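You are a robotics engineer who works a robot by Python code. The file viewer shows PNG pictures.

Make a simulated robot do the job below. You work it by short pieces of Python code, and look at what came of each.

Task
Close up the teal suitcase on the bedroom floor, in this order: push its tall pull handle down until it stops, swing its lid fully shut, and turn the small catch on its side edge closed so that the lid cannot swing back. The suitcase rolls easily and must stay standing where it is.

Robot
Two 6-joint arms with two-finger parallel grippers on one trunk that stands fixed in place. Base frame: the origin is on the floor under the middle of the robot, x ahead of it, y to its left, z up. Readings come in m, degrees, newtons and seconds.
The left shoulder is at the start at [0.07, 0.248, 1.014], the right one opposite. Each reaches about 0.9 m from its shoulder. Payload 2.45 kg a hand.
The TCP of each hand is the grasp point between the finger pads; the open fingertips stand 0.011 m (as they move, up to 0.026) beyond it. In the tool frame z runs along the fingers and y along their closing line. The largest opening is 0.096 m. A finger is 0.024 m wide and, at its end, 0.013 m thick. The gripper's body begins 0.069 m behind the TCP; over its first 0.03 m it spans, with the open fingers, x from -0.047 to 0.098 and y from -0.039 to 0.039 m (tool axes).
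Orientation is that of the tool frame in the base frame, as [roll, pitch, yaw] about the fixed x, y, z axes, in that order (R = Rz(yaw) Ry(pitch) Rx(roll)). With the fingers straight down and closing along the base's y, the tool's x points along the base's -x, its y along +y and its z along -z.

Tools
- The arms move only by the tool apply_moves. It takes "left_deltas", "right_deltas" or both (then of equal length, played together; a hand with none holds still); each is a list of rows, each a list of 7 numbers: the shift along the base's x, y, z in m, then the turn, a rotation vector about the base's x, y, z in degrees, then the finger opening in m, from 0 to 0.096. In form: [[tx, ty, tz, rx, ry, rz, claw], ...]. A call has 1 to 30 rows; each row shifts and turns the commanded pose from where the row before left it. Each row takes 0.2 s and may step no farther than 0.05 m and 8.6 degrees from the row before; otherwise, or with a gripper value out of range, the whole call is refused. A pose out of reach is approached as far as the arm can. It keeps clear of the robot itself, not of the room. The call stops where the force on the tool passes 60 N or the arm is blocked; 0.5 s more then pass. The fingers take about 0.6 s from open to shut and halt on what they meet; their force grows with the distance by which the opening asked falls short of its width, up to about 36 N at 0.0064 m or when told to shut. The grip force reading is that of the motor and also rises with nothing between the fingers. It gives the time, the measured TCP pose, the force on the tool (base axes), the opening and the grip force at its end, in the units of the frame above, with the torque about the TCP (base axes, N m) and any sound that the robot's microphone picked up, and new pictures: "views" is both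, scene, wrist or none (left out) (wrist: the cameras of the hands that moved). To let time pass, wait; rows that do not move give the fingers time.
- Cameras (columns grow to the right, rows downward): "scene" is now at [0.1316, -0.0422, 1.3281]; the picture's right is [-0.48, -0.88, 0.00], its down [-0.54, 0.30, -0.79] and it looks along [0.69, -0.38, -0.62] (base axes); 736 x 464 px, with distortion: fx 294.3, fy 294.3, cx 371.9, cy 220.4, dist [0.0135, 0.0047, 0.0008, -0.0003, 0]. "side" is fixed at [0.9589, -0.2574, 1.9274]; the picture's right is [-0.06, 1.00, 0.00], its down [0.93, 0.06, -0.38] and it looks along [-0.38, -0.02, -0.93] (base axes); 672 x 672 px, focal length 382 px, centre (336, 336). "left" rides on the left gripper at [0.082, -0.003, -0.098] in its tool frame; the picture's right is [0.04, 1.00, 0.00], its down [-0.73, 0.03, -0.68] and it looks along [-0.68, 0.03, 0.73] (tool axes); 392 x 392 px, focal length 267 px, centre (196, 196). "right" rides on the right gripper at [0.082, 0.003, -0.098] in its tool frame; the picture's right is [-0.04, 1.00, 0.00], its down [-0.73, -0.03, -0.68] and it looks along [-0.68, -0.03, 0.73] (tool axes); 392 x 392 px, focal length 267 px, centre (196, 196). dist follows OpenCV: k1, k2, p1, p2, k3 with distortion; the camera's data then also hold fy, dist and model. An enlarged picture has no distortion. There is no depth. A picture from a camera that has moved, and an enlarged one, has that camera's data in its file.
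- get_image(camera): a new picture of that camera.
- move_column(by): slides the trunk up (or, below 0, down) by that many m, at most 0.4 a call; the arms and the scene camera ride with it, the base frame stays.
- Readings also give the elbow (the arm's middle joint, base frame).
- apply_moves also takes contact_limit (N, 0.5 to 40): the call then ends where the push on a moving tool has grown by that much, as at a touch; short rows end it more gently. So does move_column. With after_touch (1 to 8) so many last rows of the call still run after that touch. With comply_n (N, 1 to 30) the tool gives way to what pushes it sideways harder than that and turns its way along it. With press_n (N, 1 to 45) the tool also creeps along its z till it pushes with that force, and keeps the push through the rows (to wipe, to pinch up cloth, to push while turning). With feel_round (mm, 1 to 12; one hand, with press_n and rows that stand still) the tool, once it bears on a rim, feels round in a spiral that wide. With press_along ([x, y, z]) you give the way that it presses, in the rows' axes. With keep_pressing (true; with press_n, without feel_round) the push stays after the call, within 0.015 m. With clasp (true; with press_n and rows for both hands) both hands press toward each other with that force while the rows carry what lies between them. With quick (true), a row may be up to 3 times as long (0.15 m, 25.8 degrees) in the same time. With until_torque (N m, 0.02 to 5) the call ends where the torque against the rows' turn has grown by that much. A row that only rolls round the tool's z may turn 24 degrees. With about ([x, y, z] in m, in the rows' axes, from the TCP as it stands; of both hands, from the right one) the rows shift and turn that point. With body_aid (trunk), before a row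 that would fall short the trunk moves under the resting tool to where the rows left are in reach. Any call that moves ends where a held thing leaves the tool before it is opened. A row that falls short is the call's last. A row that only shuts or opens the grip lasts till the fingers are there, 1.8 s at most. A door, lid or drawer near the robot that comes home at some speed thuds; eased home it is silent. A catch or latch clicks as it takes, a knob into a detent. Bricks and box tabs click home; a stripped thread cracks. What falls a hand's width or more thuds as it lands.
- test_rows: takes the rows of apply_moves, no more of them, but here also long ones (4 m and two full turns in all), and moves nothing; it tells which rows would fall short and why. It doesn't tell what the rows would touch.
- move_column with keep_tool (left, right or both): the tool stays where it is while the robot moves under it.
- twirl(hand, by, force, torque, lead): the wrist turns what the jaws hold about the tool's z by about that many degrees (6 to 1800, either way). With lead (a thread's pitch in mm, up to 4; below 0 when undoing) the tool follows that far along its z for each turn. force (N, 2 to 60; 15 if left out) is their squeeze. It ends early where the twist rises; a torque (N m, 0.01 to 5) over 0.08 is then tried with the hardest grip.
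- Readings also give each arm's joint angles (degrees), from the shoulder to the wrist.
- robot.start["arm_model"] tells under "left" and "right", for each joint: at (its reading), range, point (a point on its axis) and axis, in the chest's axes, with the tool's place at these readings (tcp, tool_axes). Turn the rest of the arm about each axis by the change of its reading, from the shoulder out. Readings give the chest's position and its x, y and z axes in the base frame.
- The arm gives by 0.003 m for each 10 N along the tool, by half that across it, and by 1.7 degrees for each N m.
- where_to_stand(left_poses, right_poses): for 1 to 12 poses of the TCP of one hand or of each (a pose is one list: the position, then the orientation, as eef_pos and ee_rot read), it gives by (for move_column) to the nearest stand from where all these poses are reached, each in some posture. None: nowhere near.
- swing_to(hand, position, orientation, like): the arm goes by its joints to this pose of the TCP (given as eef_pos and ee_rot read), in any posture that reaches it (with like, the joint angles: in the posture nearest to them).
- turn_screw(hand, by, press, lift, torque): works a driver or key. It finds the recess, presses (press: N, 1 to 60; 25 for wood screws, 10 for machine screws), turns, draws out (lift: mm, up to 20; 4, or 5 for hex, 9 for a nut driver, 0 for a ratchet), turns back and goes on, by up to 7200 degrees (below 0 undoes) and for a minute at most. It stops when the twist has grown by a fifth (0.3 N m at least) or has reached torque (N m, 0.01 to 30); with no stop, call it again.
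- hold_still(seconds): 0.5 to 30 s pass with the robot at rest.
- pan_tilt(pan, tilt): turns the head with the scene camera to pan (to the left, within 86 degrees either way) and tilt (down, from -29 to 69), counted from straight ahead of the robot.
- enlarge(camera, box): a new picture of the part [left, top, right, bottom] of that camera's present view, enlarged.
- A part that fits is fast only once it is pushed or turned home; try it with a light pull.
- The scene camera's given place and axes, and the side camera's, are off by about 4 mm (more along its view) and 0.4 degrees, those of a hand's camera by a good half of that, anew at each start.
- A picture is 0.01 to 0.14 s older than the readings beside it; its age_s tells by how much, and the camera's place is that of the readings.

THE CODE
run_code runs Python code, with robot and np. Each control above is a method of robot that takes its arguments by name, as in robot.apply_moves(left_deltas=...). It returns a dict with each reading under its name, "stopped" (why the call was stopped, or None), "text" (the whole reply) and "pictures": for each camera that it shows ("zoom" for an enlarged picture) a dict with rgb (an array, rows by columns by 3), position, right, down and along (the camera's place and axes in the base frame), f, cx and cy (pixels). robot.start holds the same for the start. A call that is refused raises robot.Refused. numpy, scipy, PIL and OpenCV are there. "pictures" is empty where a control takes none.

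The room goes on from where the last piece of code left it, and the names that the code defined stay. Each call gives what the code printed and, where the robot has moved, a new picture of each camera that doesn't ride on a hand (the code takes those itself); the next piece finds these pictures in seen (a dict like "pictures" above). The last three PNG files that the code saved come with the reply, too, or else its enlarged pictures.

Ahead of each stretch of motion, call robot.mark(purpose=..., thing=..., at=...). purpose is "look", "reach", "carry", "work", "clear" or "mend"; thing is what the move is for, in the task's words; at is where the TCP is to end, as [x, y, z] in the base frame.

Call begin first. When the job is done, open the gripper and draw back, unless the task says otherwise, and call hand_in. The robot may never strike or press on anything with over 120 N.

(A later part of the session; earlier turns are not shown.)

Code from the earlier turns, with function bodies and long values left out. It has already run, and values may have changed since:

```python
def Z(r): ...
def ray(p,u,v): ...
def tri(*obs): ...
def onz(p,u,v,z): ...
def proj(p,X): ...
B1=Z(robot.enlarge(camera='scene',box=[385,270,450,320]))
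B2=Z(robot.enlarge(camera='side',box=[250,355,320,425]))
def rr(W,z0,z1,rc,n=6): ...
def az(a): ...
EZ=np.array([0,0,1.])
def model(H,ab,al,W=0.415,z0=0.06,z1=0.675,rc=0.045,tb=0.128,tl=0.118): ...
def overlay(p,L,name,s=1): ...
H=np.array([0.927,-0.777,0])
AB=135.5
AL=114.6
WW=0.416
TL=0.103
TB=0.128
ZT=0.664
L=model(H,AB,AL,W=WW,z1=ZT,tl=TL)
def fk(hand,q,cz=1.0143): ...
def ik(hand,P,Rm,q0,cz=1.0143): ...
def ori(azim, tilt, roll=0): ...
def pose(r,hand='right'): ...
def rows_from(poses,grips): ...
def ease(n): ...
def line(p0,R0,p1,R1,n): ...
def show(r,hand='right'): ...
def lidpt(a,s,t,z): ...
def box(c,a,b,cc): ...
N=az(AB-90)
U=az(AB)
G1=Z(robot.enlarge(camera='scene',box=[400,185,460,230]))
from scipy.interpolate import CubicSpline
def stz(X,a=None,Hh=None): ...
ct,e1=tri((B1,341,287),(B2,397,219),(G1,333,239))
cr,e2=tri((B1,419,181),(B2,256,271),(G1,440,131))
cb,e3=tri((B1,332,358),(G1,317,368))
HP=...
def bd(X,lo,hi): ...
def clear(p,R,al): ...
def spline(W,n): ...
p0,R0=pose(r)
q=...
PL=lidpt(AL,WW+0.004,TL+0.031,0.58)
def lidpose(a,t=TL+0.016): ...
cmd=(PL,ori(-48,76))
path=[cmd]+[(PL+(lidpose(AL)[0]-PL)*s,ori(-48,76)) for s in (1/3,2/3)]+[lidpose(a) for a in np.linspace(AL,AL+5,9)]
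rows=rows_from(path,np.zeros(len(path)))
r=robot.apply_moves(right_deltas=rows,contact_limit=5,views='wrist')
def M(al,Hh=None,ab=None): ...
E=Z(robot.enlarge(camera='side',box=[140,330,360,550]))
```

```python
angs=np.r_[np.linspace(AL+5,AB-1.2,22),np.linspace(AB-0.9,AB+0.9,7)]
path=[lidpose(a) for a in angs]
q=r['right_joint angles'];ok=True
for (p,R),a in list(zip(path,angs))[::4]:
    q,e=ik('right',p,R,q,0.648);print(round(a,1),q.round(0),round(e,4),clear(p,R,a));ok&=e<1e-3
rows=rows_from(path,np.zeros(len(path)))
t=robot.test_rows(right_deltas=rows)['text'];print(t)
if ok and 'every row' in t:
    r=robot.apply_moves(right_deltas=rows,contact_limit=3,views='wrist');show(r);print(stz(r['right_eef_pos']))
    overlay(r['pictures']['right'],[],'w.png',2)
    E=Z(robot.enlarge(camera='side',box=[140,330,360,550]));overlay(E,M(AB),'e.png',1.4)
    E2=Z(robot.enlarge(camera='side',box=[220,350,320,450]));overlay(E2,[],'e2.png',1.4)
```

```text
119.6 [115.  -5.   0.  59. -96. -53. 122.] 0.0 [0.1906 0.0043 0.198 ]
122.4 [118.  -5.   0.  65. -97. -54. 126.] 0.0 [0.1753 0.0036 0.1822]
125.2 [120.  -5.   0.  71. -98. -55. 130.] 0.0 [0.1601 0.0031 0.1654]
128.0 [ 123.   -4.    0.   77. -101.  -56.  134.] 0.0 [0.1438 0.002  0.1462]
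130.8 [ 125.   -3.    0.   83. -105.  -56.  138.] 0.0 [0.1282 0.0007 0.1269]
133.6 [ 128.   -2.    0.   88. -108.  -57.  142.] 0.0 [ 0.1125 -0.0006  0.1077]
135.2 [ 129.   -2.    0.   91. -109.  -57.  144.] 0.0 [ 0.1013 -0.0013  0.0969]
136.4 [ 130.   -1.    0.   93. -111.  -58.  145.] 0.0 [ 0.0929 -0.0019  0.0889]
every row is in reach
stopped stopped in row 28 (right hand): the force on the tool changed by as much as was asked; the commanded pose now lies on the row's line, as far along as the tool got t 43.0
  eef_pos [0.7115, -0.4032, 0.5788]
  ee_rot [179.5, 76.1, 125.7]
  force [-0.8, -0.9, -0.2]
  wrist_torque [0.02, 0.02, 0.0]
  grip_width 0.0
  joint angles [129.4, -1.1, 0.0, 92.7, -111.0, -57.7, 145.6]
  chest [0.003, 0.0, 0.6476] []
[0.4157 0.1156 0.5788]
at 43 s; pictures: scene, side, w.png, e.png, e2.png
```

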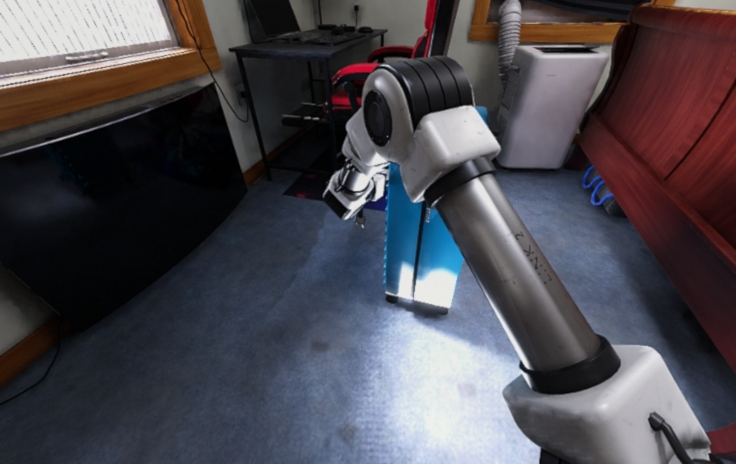

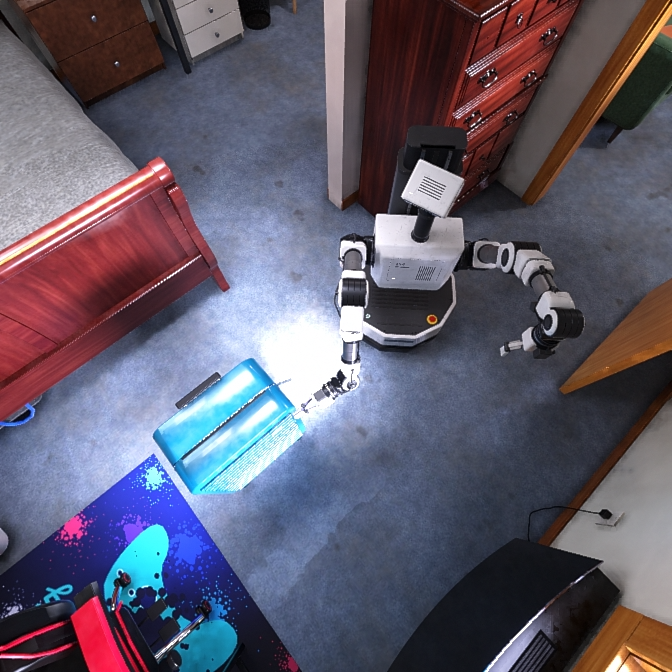

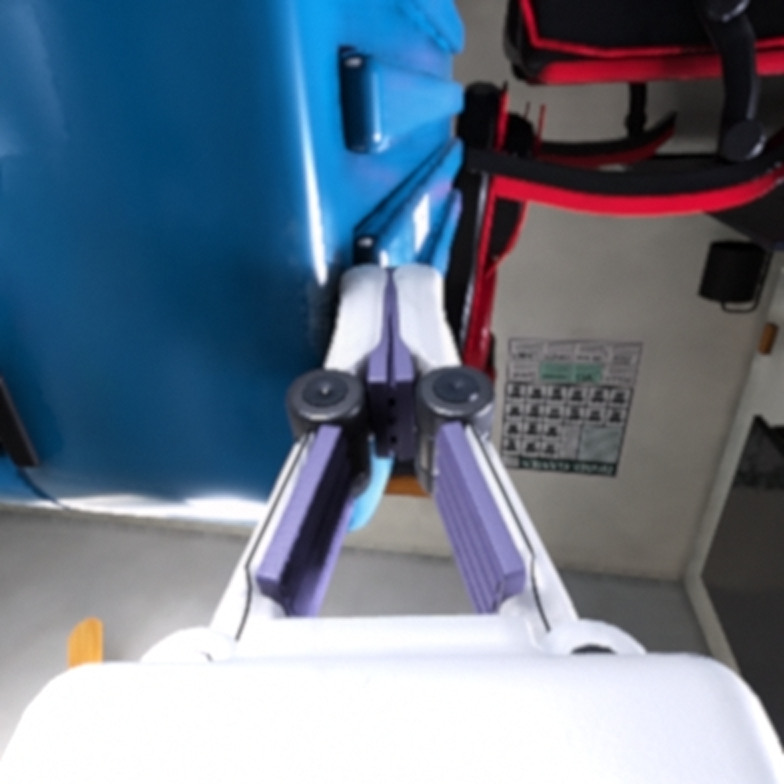

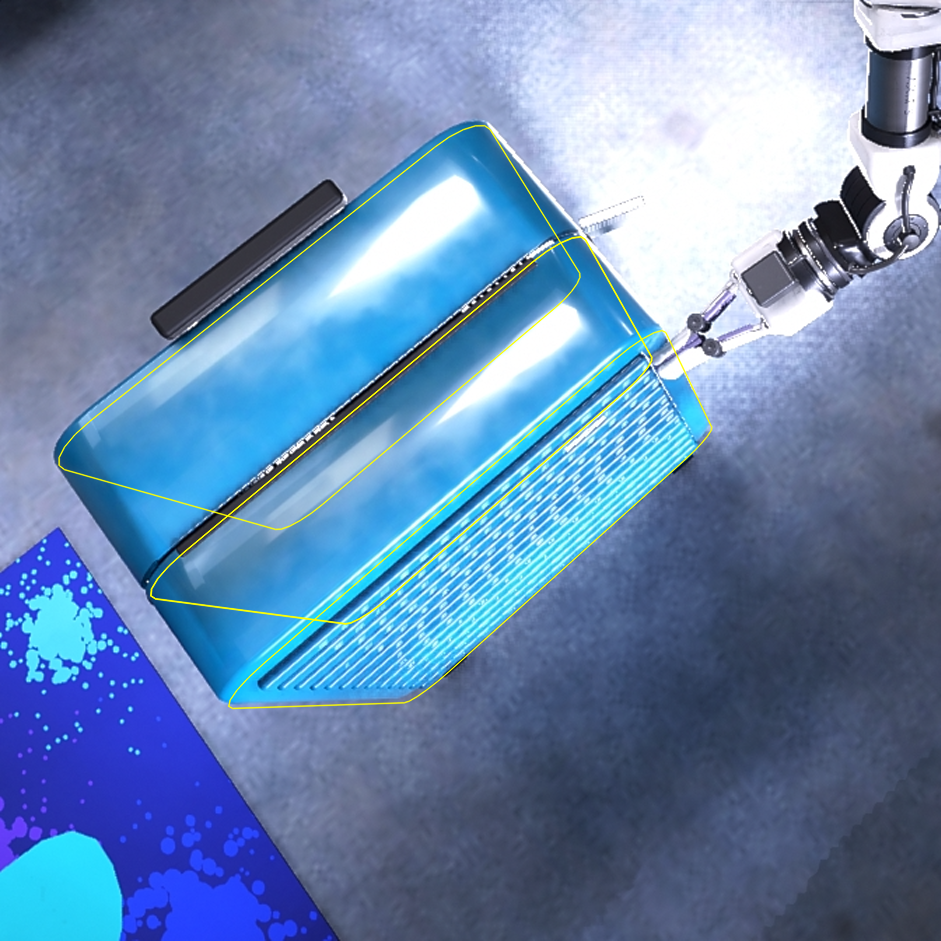

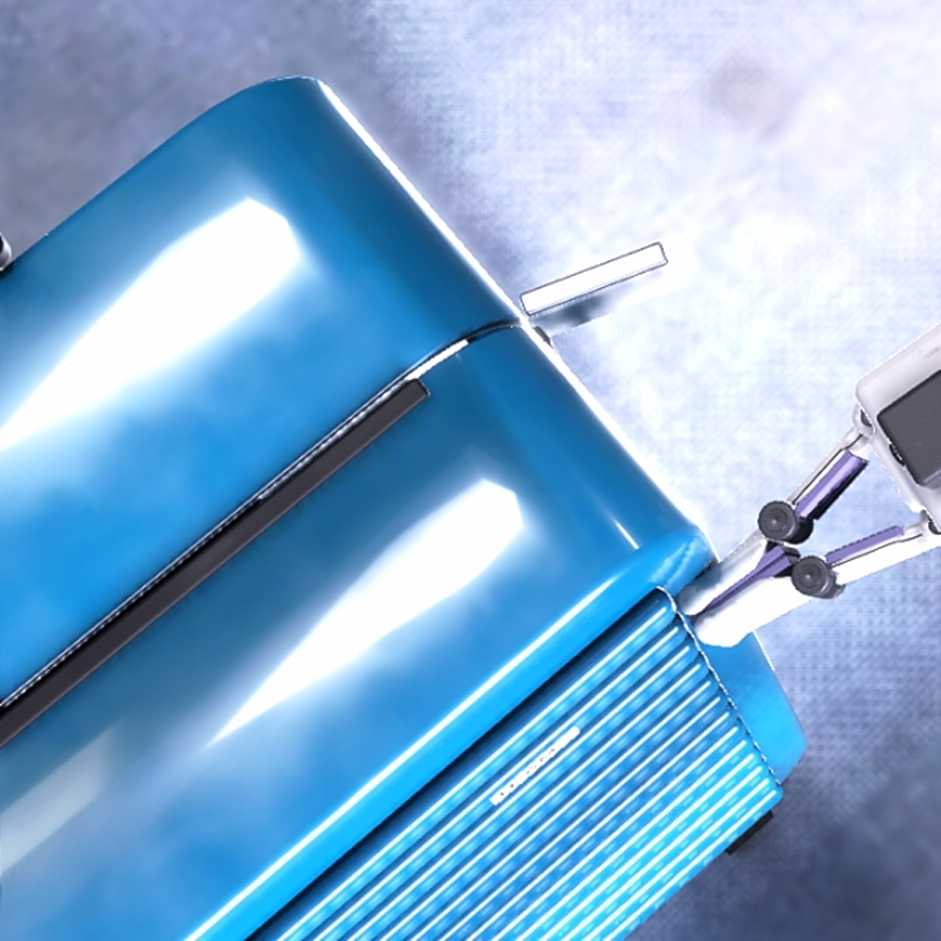

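```python
dt=onz(E2,663/1.4,252/1.4,0.5406)-onz(B2,397,219,0.5406);dr=onz(E2,524/1.4,305/1.4,0.5406)-onz(B2,256,271,0.5406)
print(dt,dr,dt@U,dt@N,dr@U,dr@N)
H0=H.copy();H=H0+(dt+dr)/2
PIV=np.array([0.428,-0.0287])
def catchpose(th,azm=-52,tilt=68,gap=0):
    t=np.radians(th);d=np.array([np.cos(t),np.sin(t)]);m=np.array([np.sin(t),-np.cos(t)])
    rr_=0.040+0.007*np.clip((th-20)/70,0,1)
    c=PIV+rr_*d+(0.009+gap)*m
    R=ori(azm,tilt)
    return lidpt(AB,c[0],c[1],0.521)-R@np.array([-0.004,0.008,0.021]),R
for azm in(-45,-52,-58):
  for tilt in(62,68,76):
    print(azm,tilt,[(ik('right',*catchpose(th,azm,tilt),r['right_joint angles'],0.648)[0].round(0)) for th in(5,90)])
cmd=pose(r)
PC,RC=catchpose(20.5,gap=0.012);print(stz(PC))
path=spline([[*cmd[0],-54.3,76,0],[*lidpt(AB,0.445,0.124,0.579),-54,75,0],[*lidpt(AB,0.50,0.075,0.575),-53,73,0],[*lidpt(AB,0.522,-0.015,0.555),-52,70,0],[*lidpt(AB,0.51,-0.04,0.535),-52,68,0],[*PC,-52,68,0]],14)
path[0]=cmd
q=r['right_joint angles']
for p,R in path:
    q,e=ik('right',p,R,q,0.648);print(stz(p),q.round(0),round(e,4),clear(p,R,AB))
rows=rows_from(path,np.zeros(len(path)))
arc=rows_from([(PC,RC)]+[catchpose(t) for t in np.linspace(20,92,8)],np.zeros(9))
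print(robot.test_rows(right_deltas=rows+arc)['text'])
E3=Z(robot.enlarge(camera='side',box=[160,375,280,495]));overlay(E3,[],'e3.png',1.4)
```

```text
[-0.0038 -0.0037  0.    ] [-0.0029 -0.004   0.    ] 7.718063839202174e-05 -0.005275979068267459 -0.0007426445728906949 -0.004835597348945617
-45 62 [array([ 144.,   26.,    0.,  129., -140.,  -63.,  152.]), array([ 139.,   17.,    0.,  118., -134.,  -54.,  153.])]
-45 68 [array([ 141.,   25.,    0.,  130., -145.,  -71.,  158.]), array([ 136.,   16.,    0.,  119., -139.,  -62.,  159.])]
-45 76 [array([ 135.,   23.,    0.,  130., -149.,  -82.,  164.]), array([ 132.,   14.,    0.,  120., -143.,  -72.,  165.])]
-52 62 [array([ 142.,   20.,    0.,  126., -131.,  -62.,  156.]), array([ 138.,   12.,    0.,  114., -123.,  -54.,  153.])]
-52 68 [array([ 139.,   18.,    0.,  127., -135.,  -69.,  162.]), array([ 135.,   11.,    0.,  116., -128.,  -61.,  159.])]
-52 76 [array([ 134.,   16.,    0.,  127., -138.,  -79.,  168.]), array([ 131.,    9.,    0.,  116., -131.,  -70.,  165.])]
-58 62 [array([ 141.,   15.,    0.,  123., -122.,  -61.,  157.]), array([ 136.,    9.,    0.,  111., -114.,  -54.,  151.])]
-58 68 [array([ 138.,   13.,    0.,  124., -126.,  -68.,  162.]), array([ 134.,    7.,    0.,  112., -118.,  -61.,  157.])]
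-58 76 [array([ 133.,   11.,    0.,  124., -128.,  -77.,  168.]), array([ 130.,    6.,    0.,  112., -122.,  -69.,  163.])]
[ 0.4947 -0.0395  0.5252]
[0.416  0.1206 0.5788] [ 129.   -1.    0.   92. -111.  -57.  145.] 0.0 [0.1006 0.0002 0.0959]
[0.4231 0.1222 0.5789] [ 129.   -2.    0.   93. -109.  -57.  145.] 0.0 [0.1033 0.0016 0.0997]
[0.437  0.1242 0.579 ] [ 131.   -4.    0.   95. -108.  -57.  146.] 0.0 [0.1066 0.0036 0.106 ]
[0.4564 0.121  0.5787] [ 132.   -5.    0.   99. -107.  -57.  148.] 0.0 [0.1046 0.0146 0.1093]
[0.4735 0.1097 0.5777] [ 134.   -6.    0.  104. -108.  -57.  151.] 0.0 [0.0977 0.0314 0.0986]
[0.4883 0.0931 0.5764] [ 137.   -7.    0.  109. -110.  -57.  155.] 0.0 [0.0889 0.0423 0.0834]
[0.5007 0.0738 0.5749] [ 138.   -6.    0.  114. -113.  -57.  158.] 0.0 [0.0815 0.0547 0.0643]
[0.5105 0.0542 0.5733] [ 140.   -5.    0.  118. -116.  -59.  161.] 0.0 [0.0778 0.0646 0.0457]
[0.5176 0.0345 0.5709] [ 141.   -3.    0.  123. -119.  -60.  164.] 0.0 [0.0773 0.0717 0.0299]
[0.5218 0.0148 0.5667] [ 142.    0.    0.  126. -122.  -62.  165.] 0.0 [0.0793 0.0758 0.0209]
[ 0.5227 -0.0052  0.5597] [ 142.    5.    0.  129. -126.  -65.  166.] 0.0 [0.0769 0.0768 0.0203]
[ 0.5202 -0.0252  0.5491] [ 142.   10.    0.  131. -129.  -68.  165.] 0.0 [0.0742 0.0759 0.0116]
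[ 0.5117 -0.0392  0.5365] [ 141.   15.    0.  131. -133.  -69.  164.] 0.0 [ 0.0657  0.0722 -0.0013]
[ 0.501  -0.0405  0.5288] [ 140.   17.    0.  129. -134.  -70.  163.] 0.0 [ 0.0549  0.0633 -0.0047]
[ 0.4947 -0.0395  0.5252] [ 139.   18.    0.  128. -134.  -70.  162.] 0.0 [ 0.0486  0.0574 -0.0056]
every row is in reach
at 43 s; pictures: scene, side, e3.png
```

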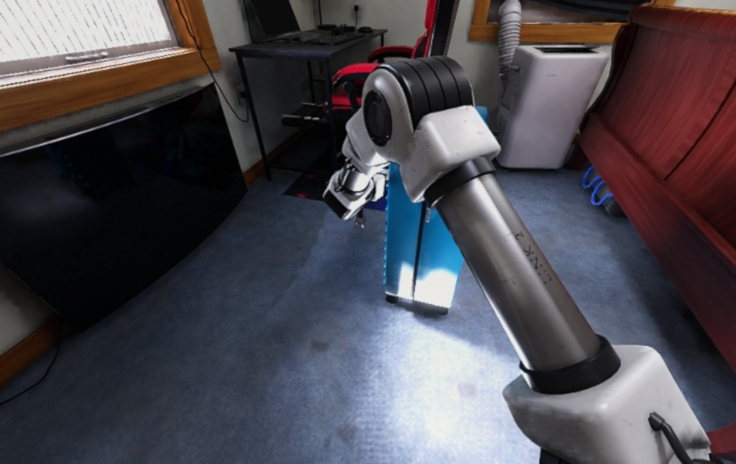

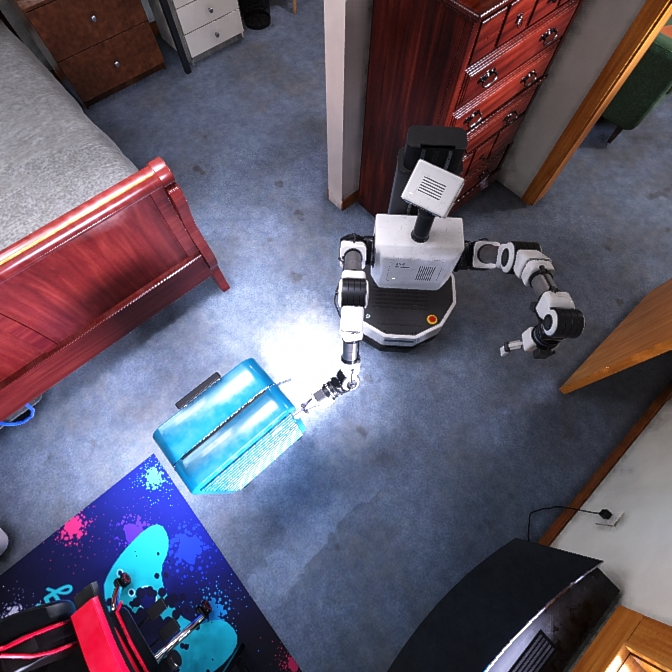

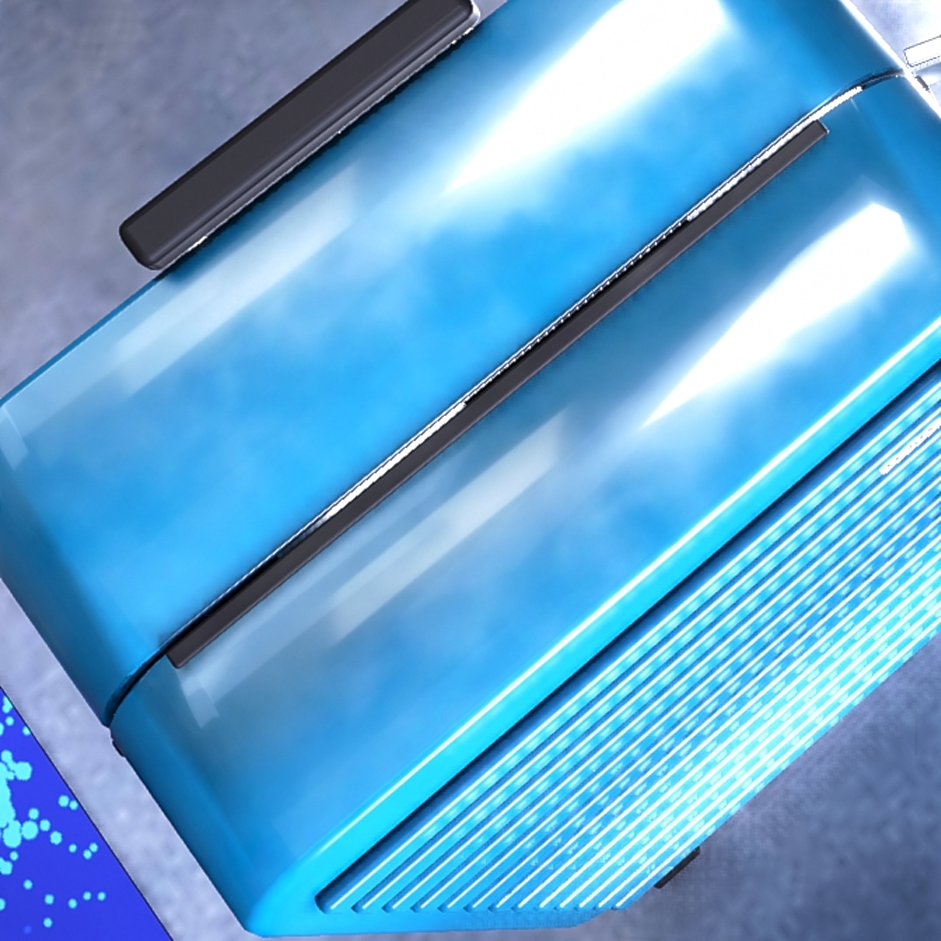

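```python
CA,CT=-50,66
PC,RC=catchpose(20.5,CA,CT,gap=0.014)
path=spline([[*cmd[0],-54.3,76,0],[*lidpt(AB,0.442,0.127,0.579),-54,74,0],[*lidpt(AB,0.50,0.075,0.577),-52,70,0],[*lidpt(AB,0.52,-0.02,0.564),CA,67,0],[*lidpt(AB,0.509,-0.042,0.542),CA,CT,0],[*PC,CA,CT,0]],14)
path[0]=cmd
rows=rows_from(path,np.zeros(len(path)))
robot.mark(purpose='reach',thing='catch',at=PC.tolist())
r=robot.apply_moves(right_deltas=rows,views='wrist');show(r);print(stz(PC),stz(r['right_eef_pos']))
def CB(th):
    t=np.radians(th);d=U*np.cos(t)+N*np.sin(t);m=U*np.sin(t)-N*np.cos(t)
    return box(lidpt(AB,*PIV,0.5215)+d*0.0285,d*0.0295,m*0.004,EZ*0.0195)
W4=r['pictures']['right'];overlay(W4,CB(20.5),'w.png',2.4)
E=Z(robot.enlarge(camera='side',box=[140,330,360,550]));overlay(E,M(AB),'e.png',1.4)
E4=Z(robot.enlarge(camera='side',box=[220,350,320,450]));overlay(E4,CB(20.5),'e2.png',1.4)
```

```text
stopped None t 46.9
  eef_pos [0.5421, -0.4649, 0.5253]
  ee_rot [-180.0, 66.0, 130.0]
  force [-0.2, 0.6, -0.1]
  wrist_torque [-0.02, -0.02, -0.02]
  grip_width 0.0
  joint angles [140.5, 20.3, 0.0, 128.8, -136.9, -68.5, 160.4]
  chest [0.0028, 0.0, 0.6472] []
[ 0.4951 -0.0422  0.5259] [ 0.4936 -0.0421  0.5253]
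at 47 s; pictures: scene, side, w.png, e.png, e2.png
```

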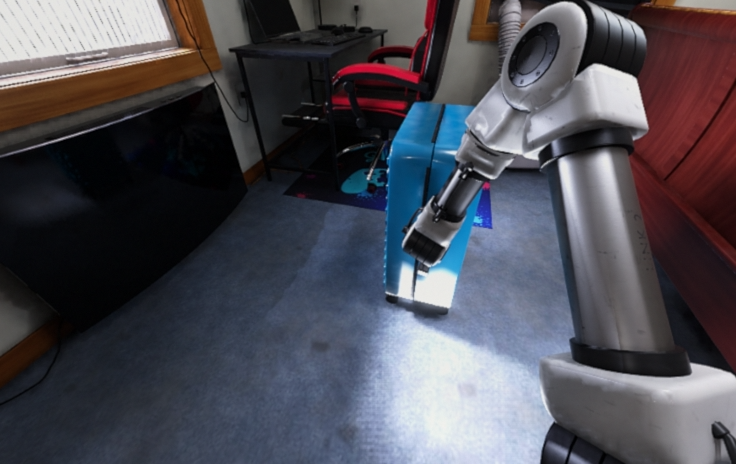

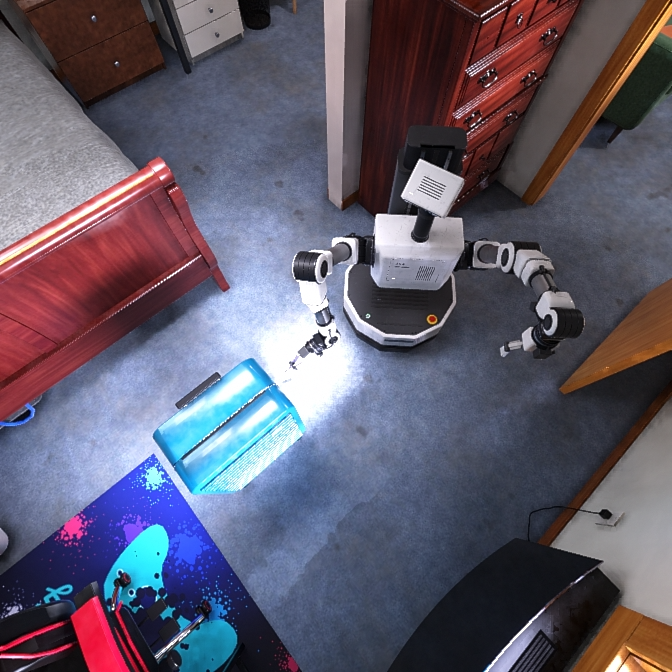

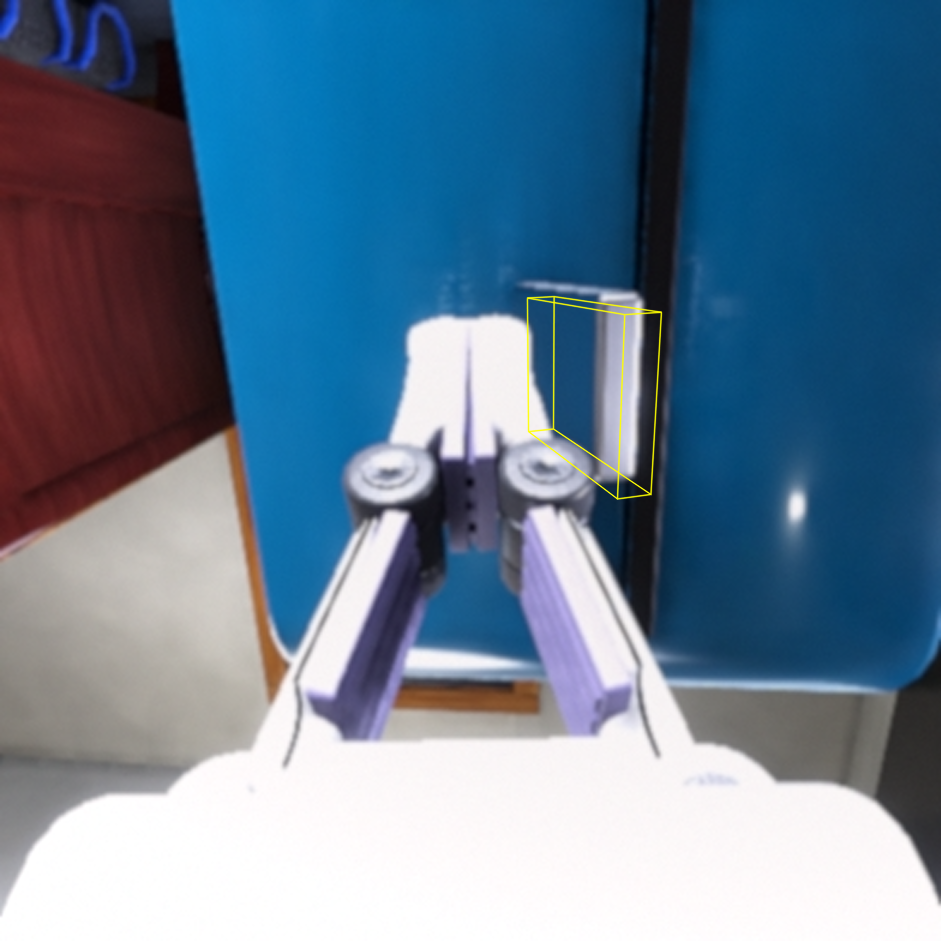

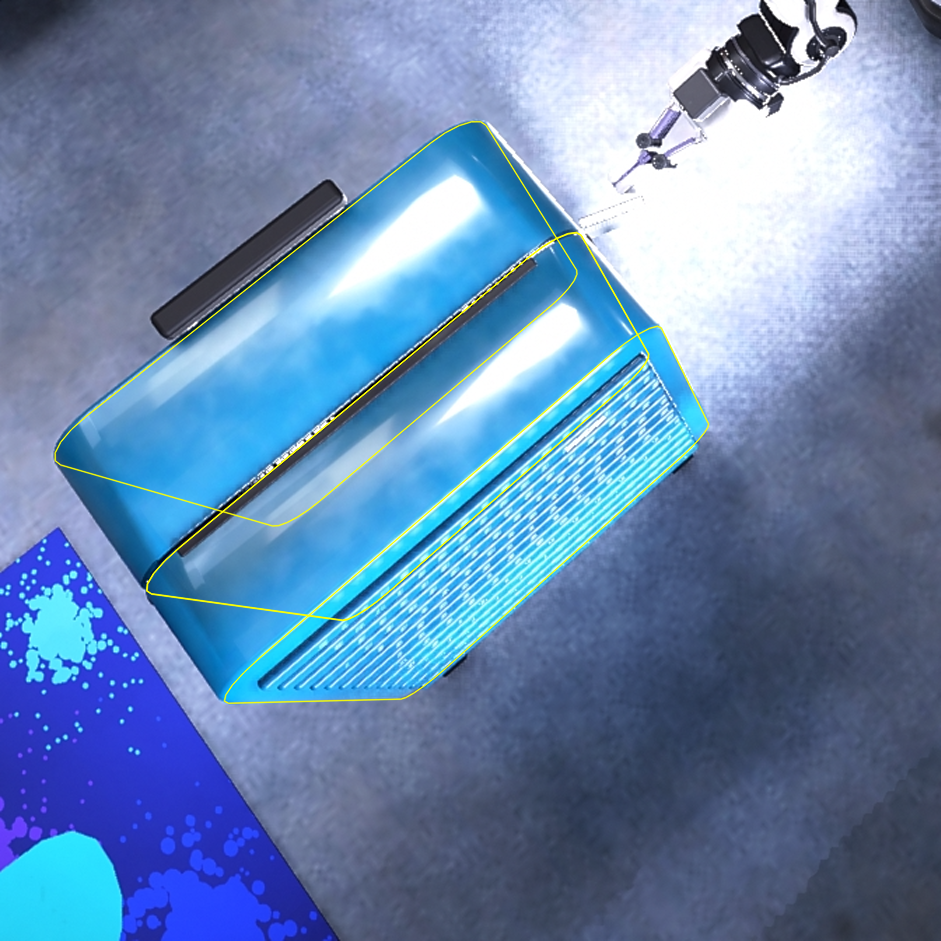

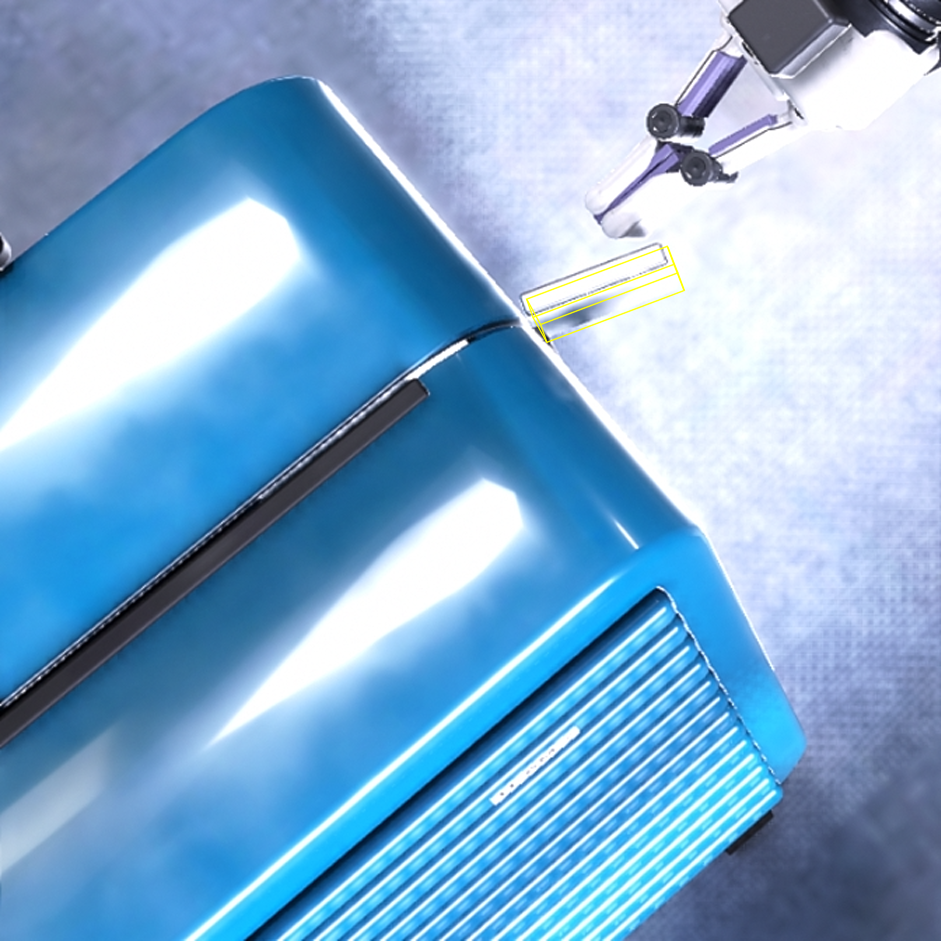

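```python
PIV=np.array([0.427,-0.0315])
P20=catchpose(20.5,CA,CT)[0]
path=[(PC,RC)]+[(PC+(P20-PC)*s,RC) for s in (1/3,2/3)]+[catchpose(t,CA,CT) for t in np.linspace(20.5,60,10)]
robot.mark(purpose='work',thing='catch',at=catchpose(90,CA,CT)[0].tolist())
r=robot.apply_moves(right_deltas=rows_from(path,np.zeros(len(path))),contact_limit=4,views='wrist');show(r);print(stz(path[-1][0]),stz(r['right_eef_pos']))
W5=r['pictures']['right'];overlay(W5,CB(60),'w.png',2.4)
E5=Z(robot.enlarge(camera='side',box=[220,350,320,450]));overlay(E5,CB(60),'e2.png',1.4)
```

```text
stopped None t 49.7
  eef_pos [0.5809, -0.4463, 0.5257]
  ee_rot [-179.9, 66.0, 130.0]
  force [-1.5, 0.0, 0.0]
  wrist_torque [0.01, 0.03, -0.04]
  grip_width 0.0
  joint angles [137.9, 13.0, 0.0, 121.8, -131.5, -62.0, 160.6]
  chest [0.0028, 0.0001, 0.6472] []
[ 0.4783 -0.0039  0.5259] [ 0.479  -0.0017  0.5257]
at 50 s; pictures: scene, side, w.png, e2.png
```

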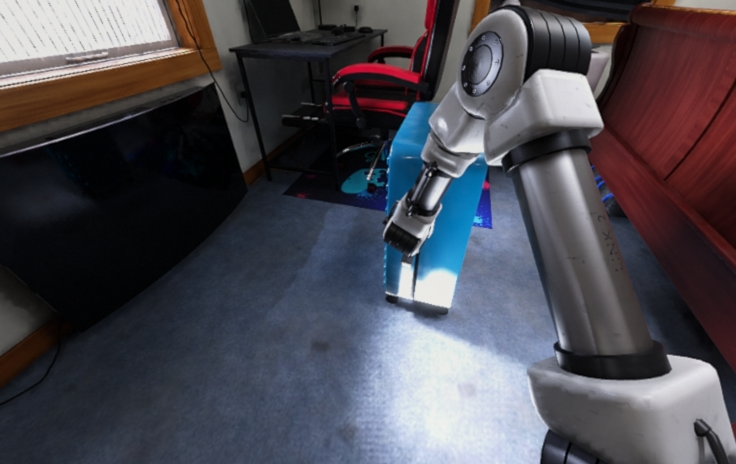

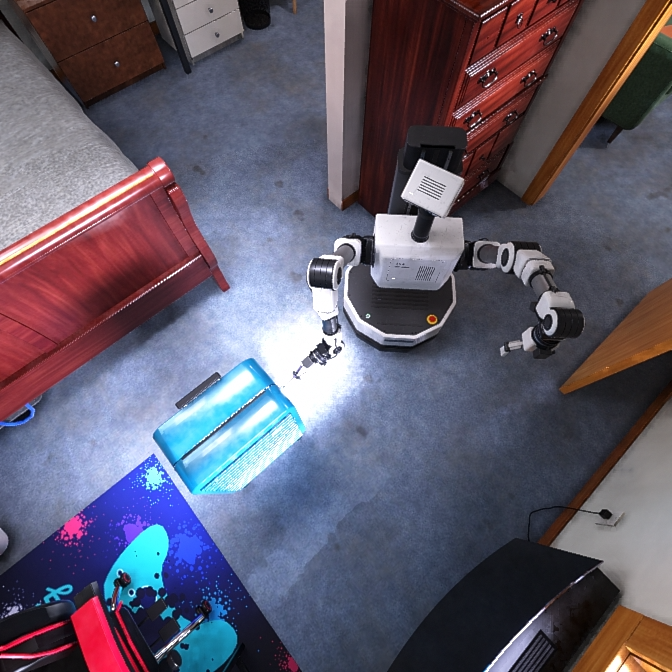

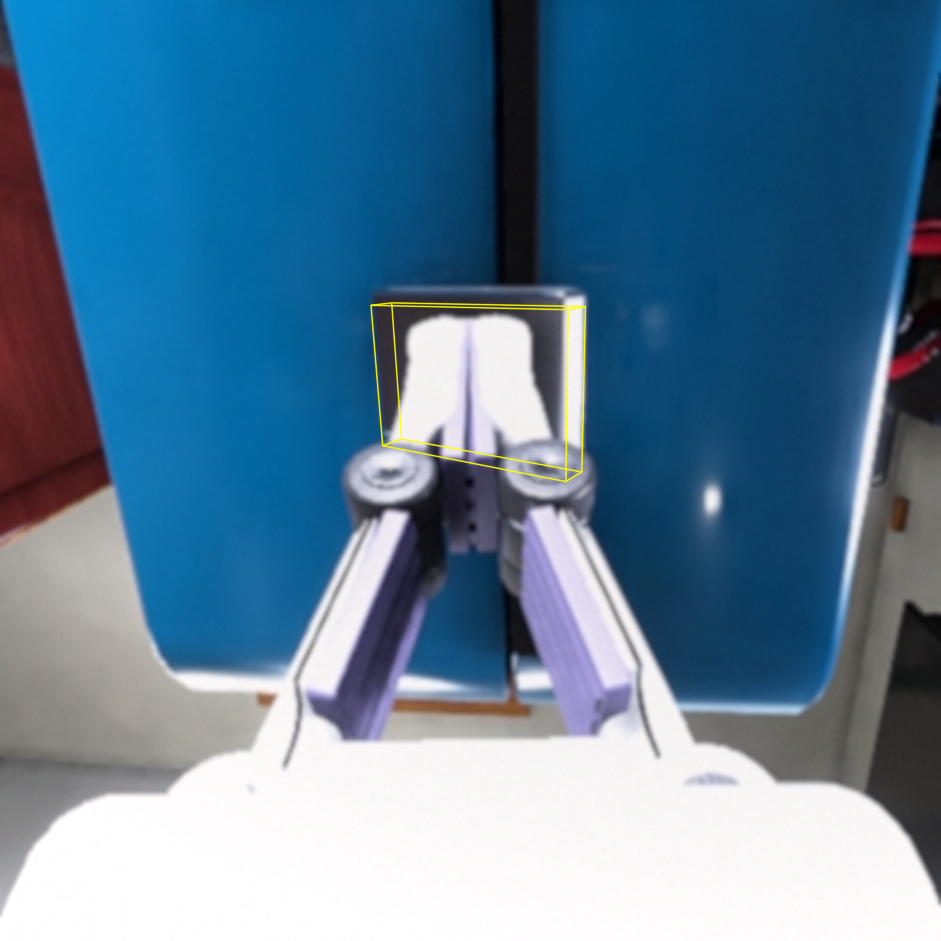

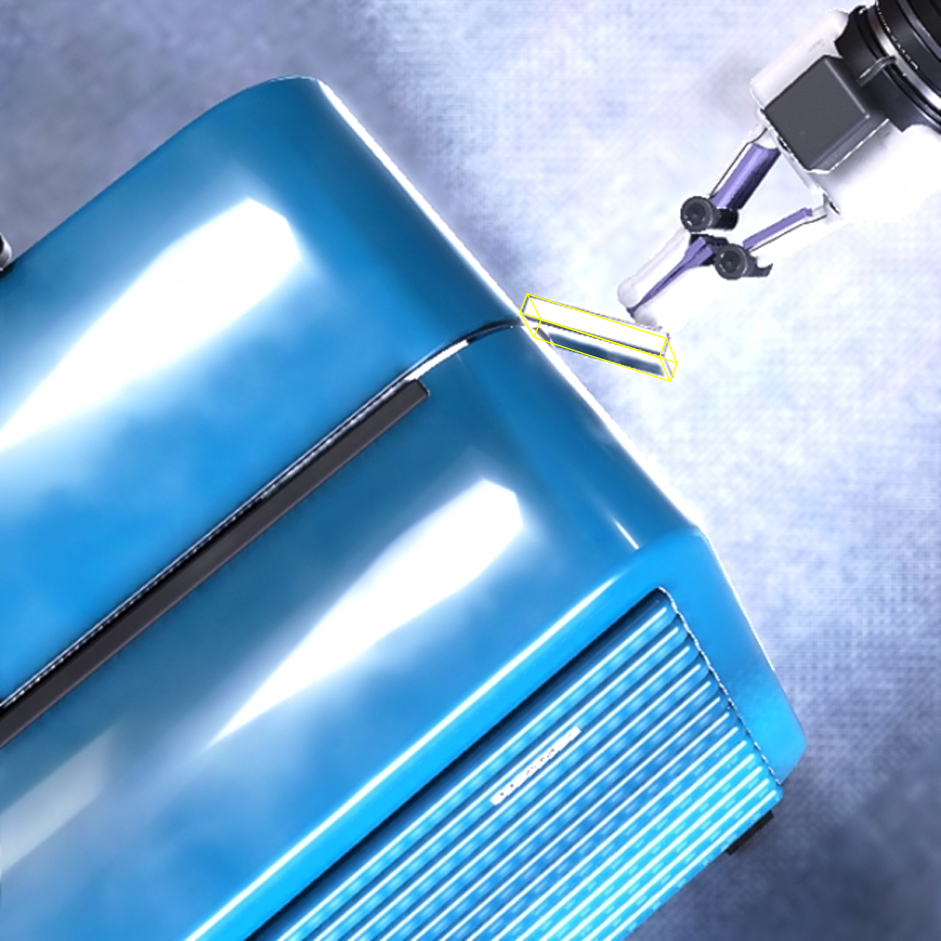

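```python
P90=catchpose(90,CA,CT)[0]
path=[catchpose(t,CA,CT) for t in [60,65,70,75,79,83,86,88,90]]+[(P90-U*0.0013*k,RC) for k in range(1,6)]
r=robot.apply_moves(right_deltas=rows_from(path,np.zeros(len(path))),contact_limit=4,views='wrist');show(r);print(stz(P90),stz(r['right_eef_pos']));print(r['text'])
W6=r['pictures']['right'];overlay(W6,CB(90),'w.png',2.4)
E6=Z(robot.enlarge(camera='side',box=[220,350,320,450]));overlay(E6,CB(90),'e2.png',1.4)
E7=Z(robot.enlarge(camera='side',box=[255,365,305,415]));overlay(E7,[],'e3.png',1.4)
```

```text
stopped stopped in row 13 (right hand): the force on the tool changed by as much as was asked; the commanded pose now lies on the row's line, as far along as the tool got t 52.9
  eef_pos [0.6069, -0.4529, 0.526]
  ee_rot [-179.9, 66.0, 130.1]
  force [0.1, 0.4, -0.5]
  wrist_torque [-0.01, 0.03, -0.02]
  grip_width 0.0
  joint angles [136.3, 13.1, 0.0, 116.1, -130.0, -59.0, 157.1]
  chest [0.0029, 0.0001, 0.6472] []
[0.4575 0.0095 0.5259] [0.4558 0.0119 0.526 ]
time: 52.9
left_eef_pos: [0.5623, 0.2476, 0.8979]
left_ee_rot: [180.0, -0.2, 180.0]
left_force: [-0.2, -1.0, 0.3]
left_wrist_torque: [-0.02, 0.01, 0.02]
left_grip_width: 0.0959
left_grip_force: 0.1
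left_joint angles: [150.2, 0.0, 0.0, 37.6, 0.0, -112.5, 0.0]
left_elbow: [0.2859, 0.2445, 0.9587]
right_eef_pos: [0.6069, -0.4529, 0.526]
right_ee_rot: [-179.9, 66.0, 130.1]
right_force: [0.1, 0.4, -0.5]
right_wrist_torque: [-0.01, 0.03, -0.02]
right_grip_width: 0.0
right_grip_force: 26.2
right_joint angles: [136.3, 13.1, 0.0, 116.1, -130.0, -59.0, 157.1]
right_elbow: [0.3465, -0.3347, 0.8921]
right joints allow a turn about the tool's z of: [10.0, -330.0]
trunk travel left (down, up): [-0.133, 0.707]
chest position: [0.0029, 0.0001, 0.6472]
chest axes: [[1.0, 0.0, -0.0039], [0.0, 1.0, 0.0004], [0.0039, -0.0004, 1.0]]
head pan, tilt: [-28.9, 37.9]
stopped in row 13 (right hand): the force on the tool changed by as much as was asked; the commanded pose now lies on the row's line, as far along as the tool got
at 53 s; pictures: scene, side, w.png, e2.png, e3.png
```

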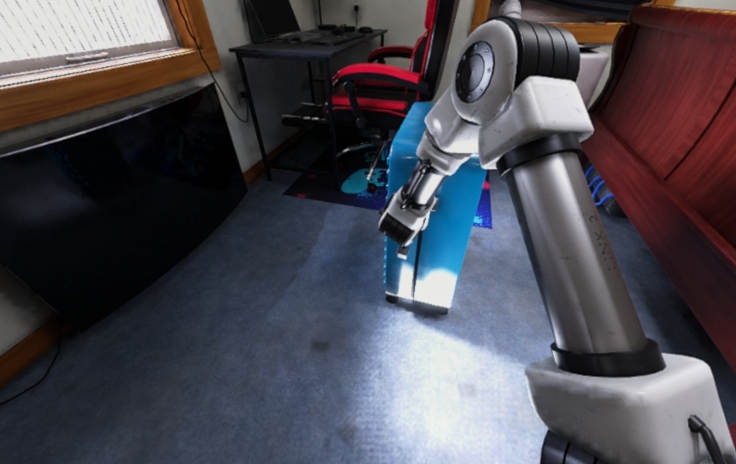

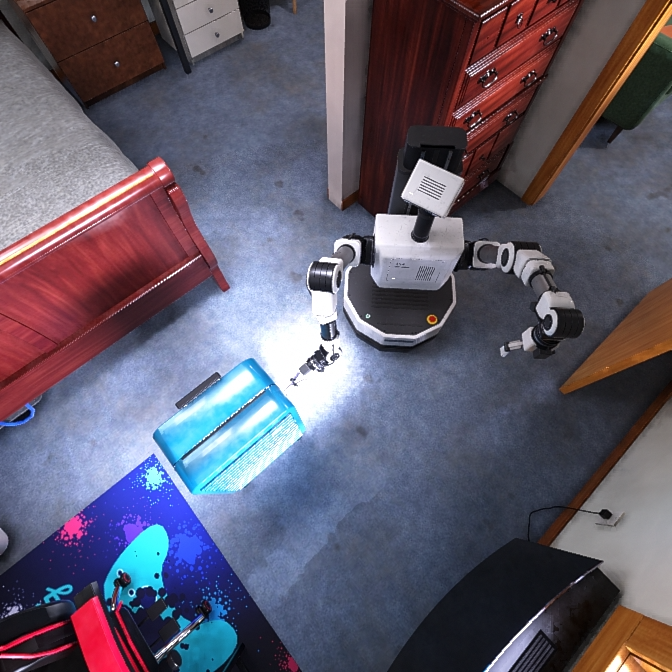

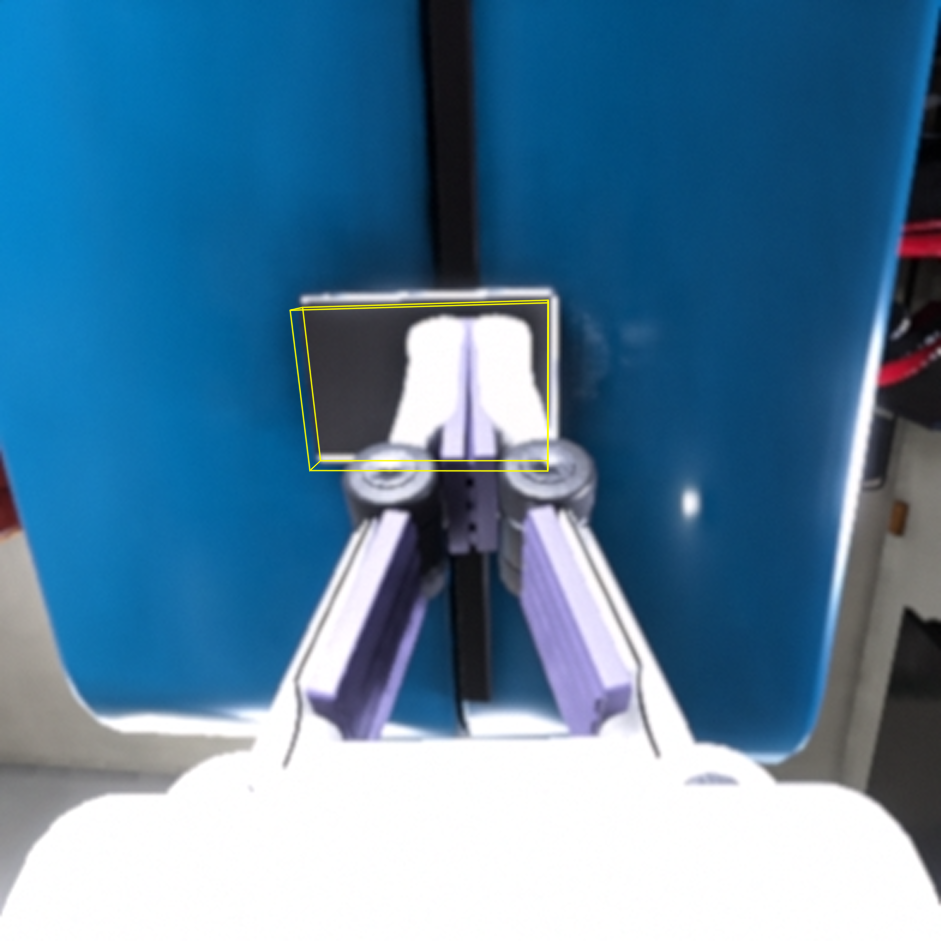

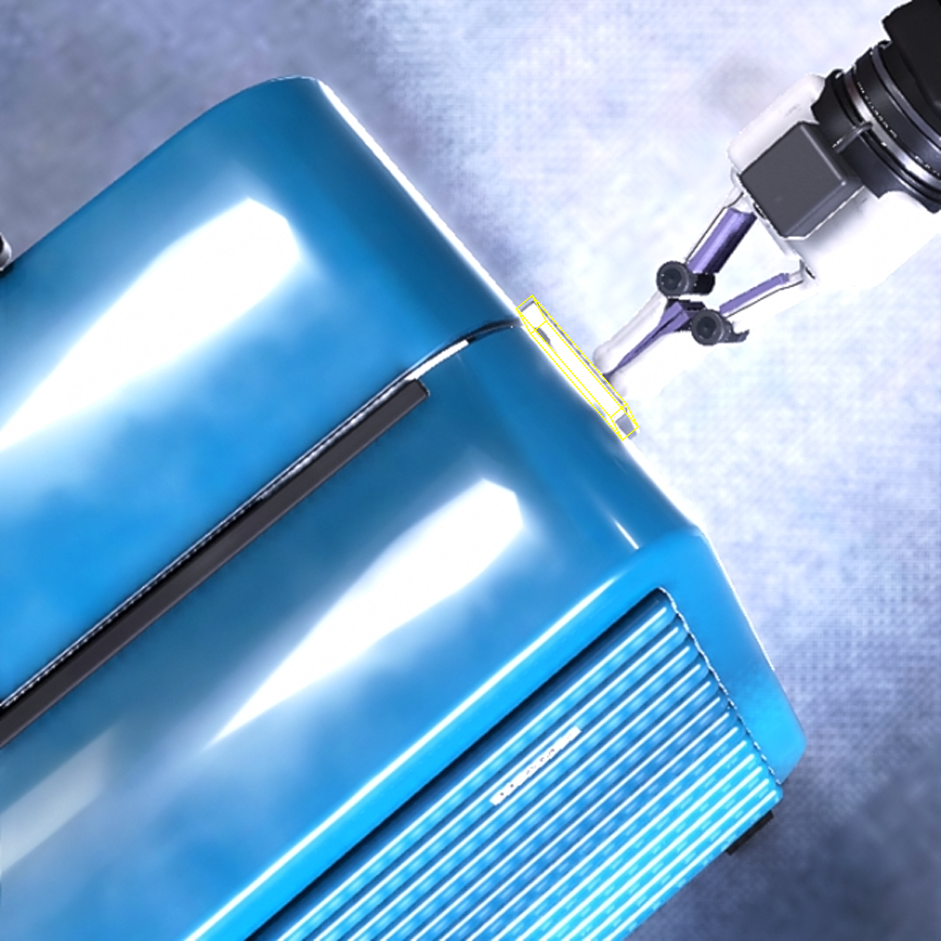

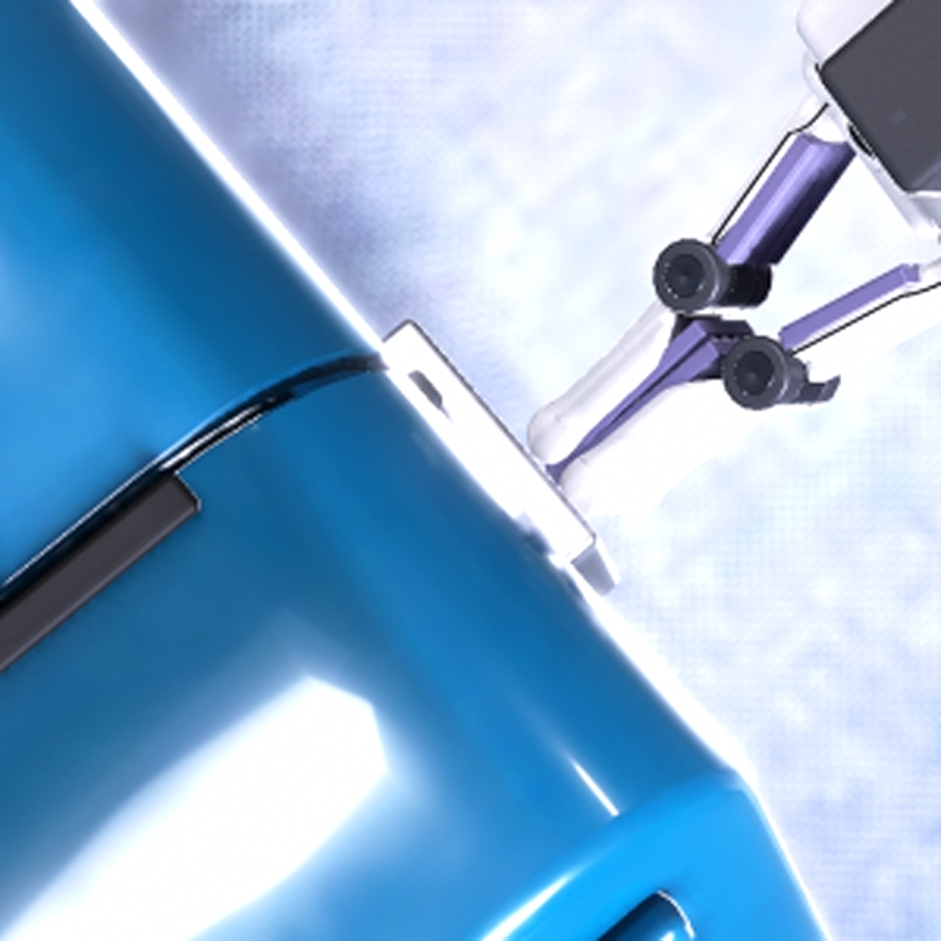

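```python
a=onz(E7,412/1.4,322/1.4,0.5406);b=onz(E7,596/1.4,540/1.4,0.5406);print('catch angle',np.degrees(np.arctan2((b-a)@N,(b-a)@U)))
p0,R0=pose(r)
PE=p0+U*0.105+N*0.03+EZ*0.05
path=line(p0,R0,PE,ori(-50,54),7)
rows=rows_from(path,[0,0,0.02,0.045,0.07,0.096,0.096])
t=robot.test_rows(right_deltas=rows)['text'];print(t)
if 'every row' in t:
    robot.mark(purpose='clear',thing='catch',at=PE.tolist())
    r=robot.apply_moves(right_deltas=rows,views='wrist');show(r)
    overlay(r['pictures']['right'],[],'w.png',2.4)
    E=Z(robot.enlarge(camera='side',box=[140,330,360,550]));overlay(E,M(AB,H0)[:2],'e.png',1.4)
    E8=Z(robot.enlarge(camera='side',box=[255,365,305,415]));overlay(E8,[],'e3.png',1.4)
```

```text
catch angle 90.76327848222788
every row is in reach
stopped None t 54.9
  eef_pos [0.5543, -0.3609, 0.5757]
  ee_rot [-179.6, 54.0, 130.3]
  force [-0.2, 0.5, 0.1]
  wrist_torque [-0.01, -0.01, 0.05]
  grip_width 0.0959
  joint angles [151.3, -4.0, 0.0, 124.7, -105.5, -38.6, 149.2]
  chest [0.0028, 0.0004, 0.6472] []
at 55 s; pictures: scene, side, w.png, e.png, e3.png
```

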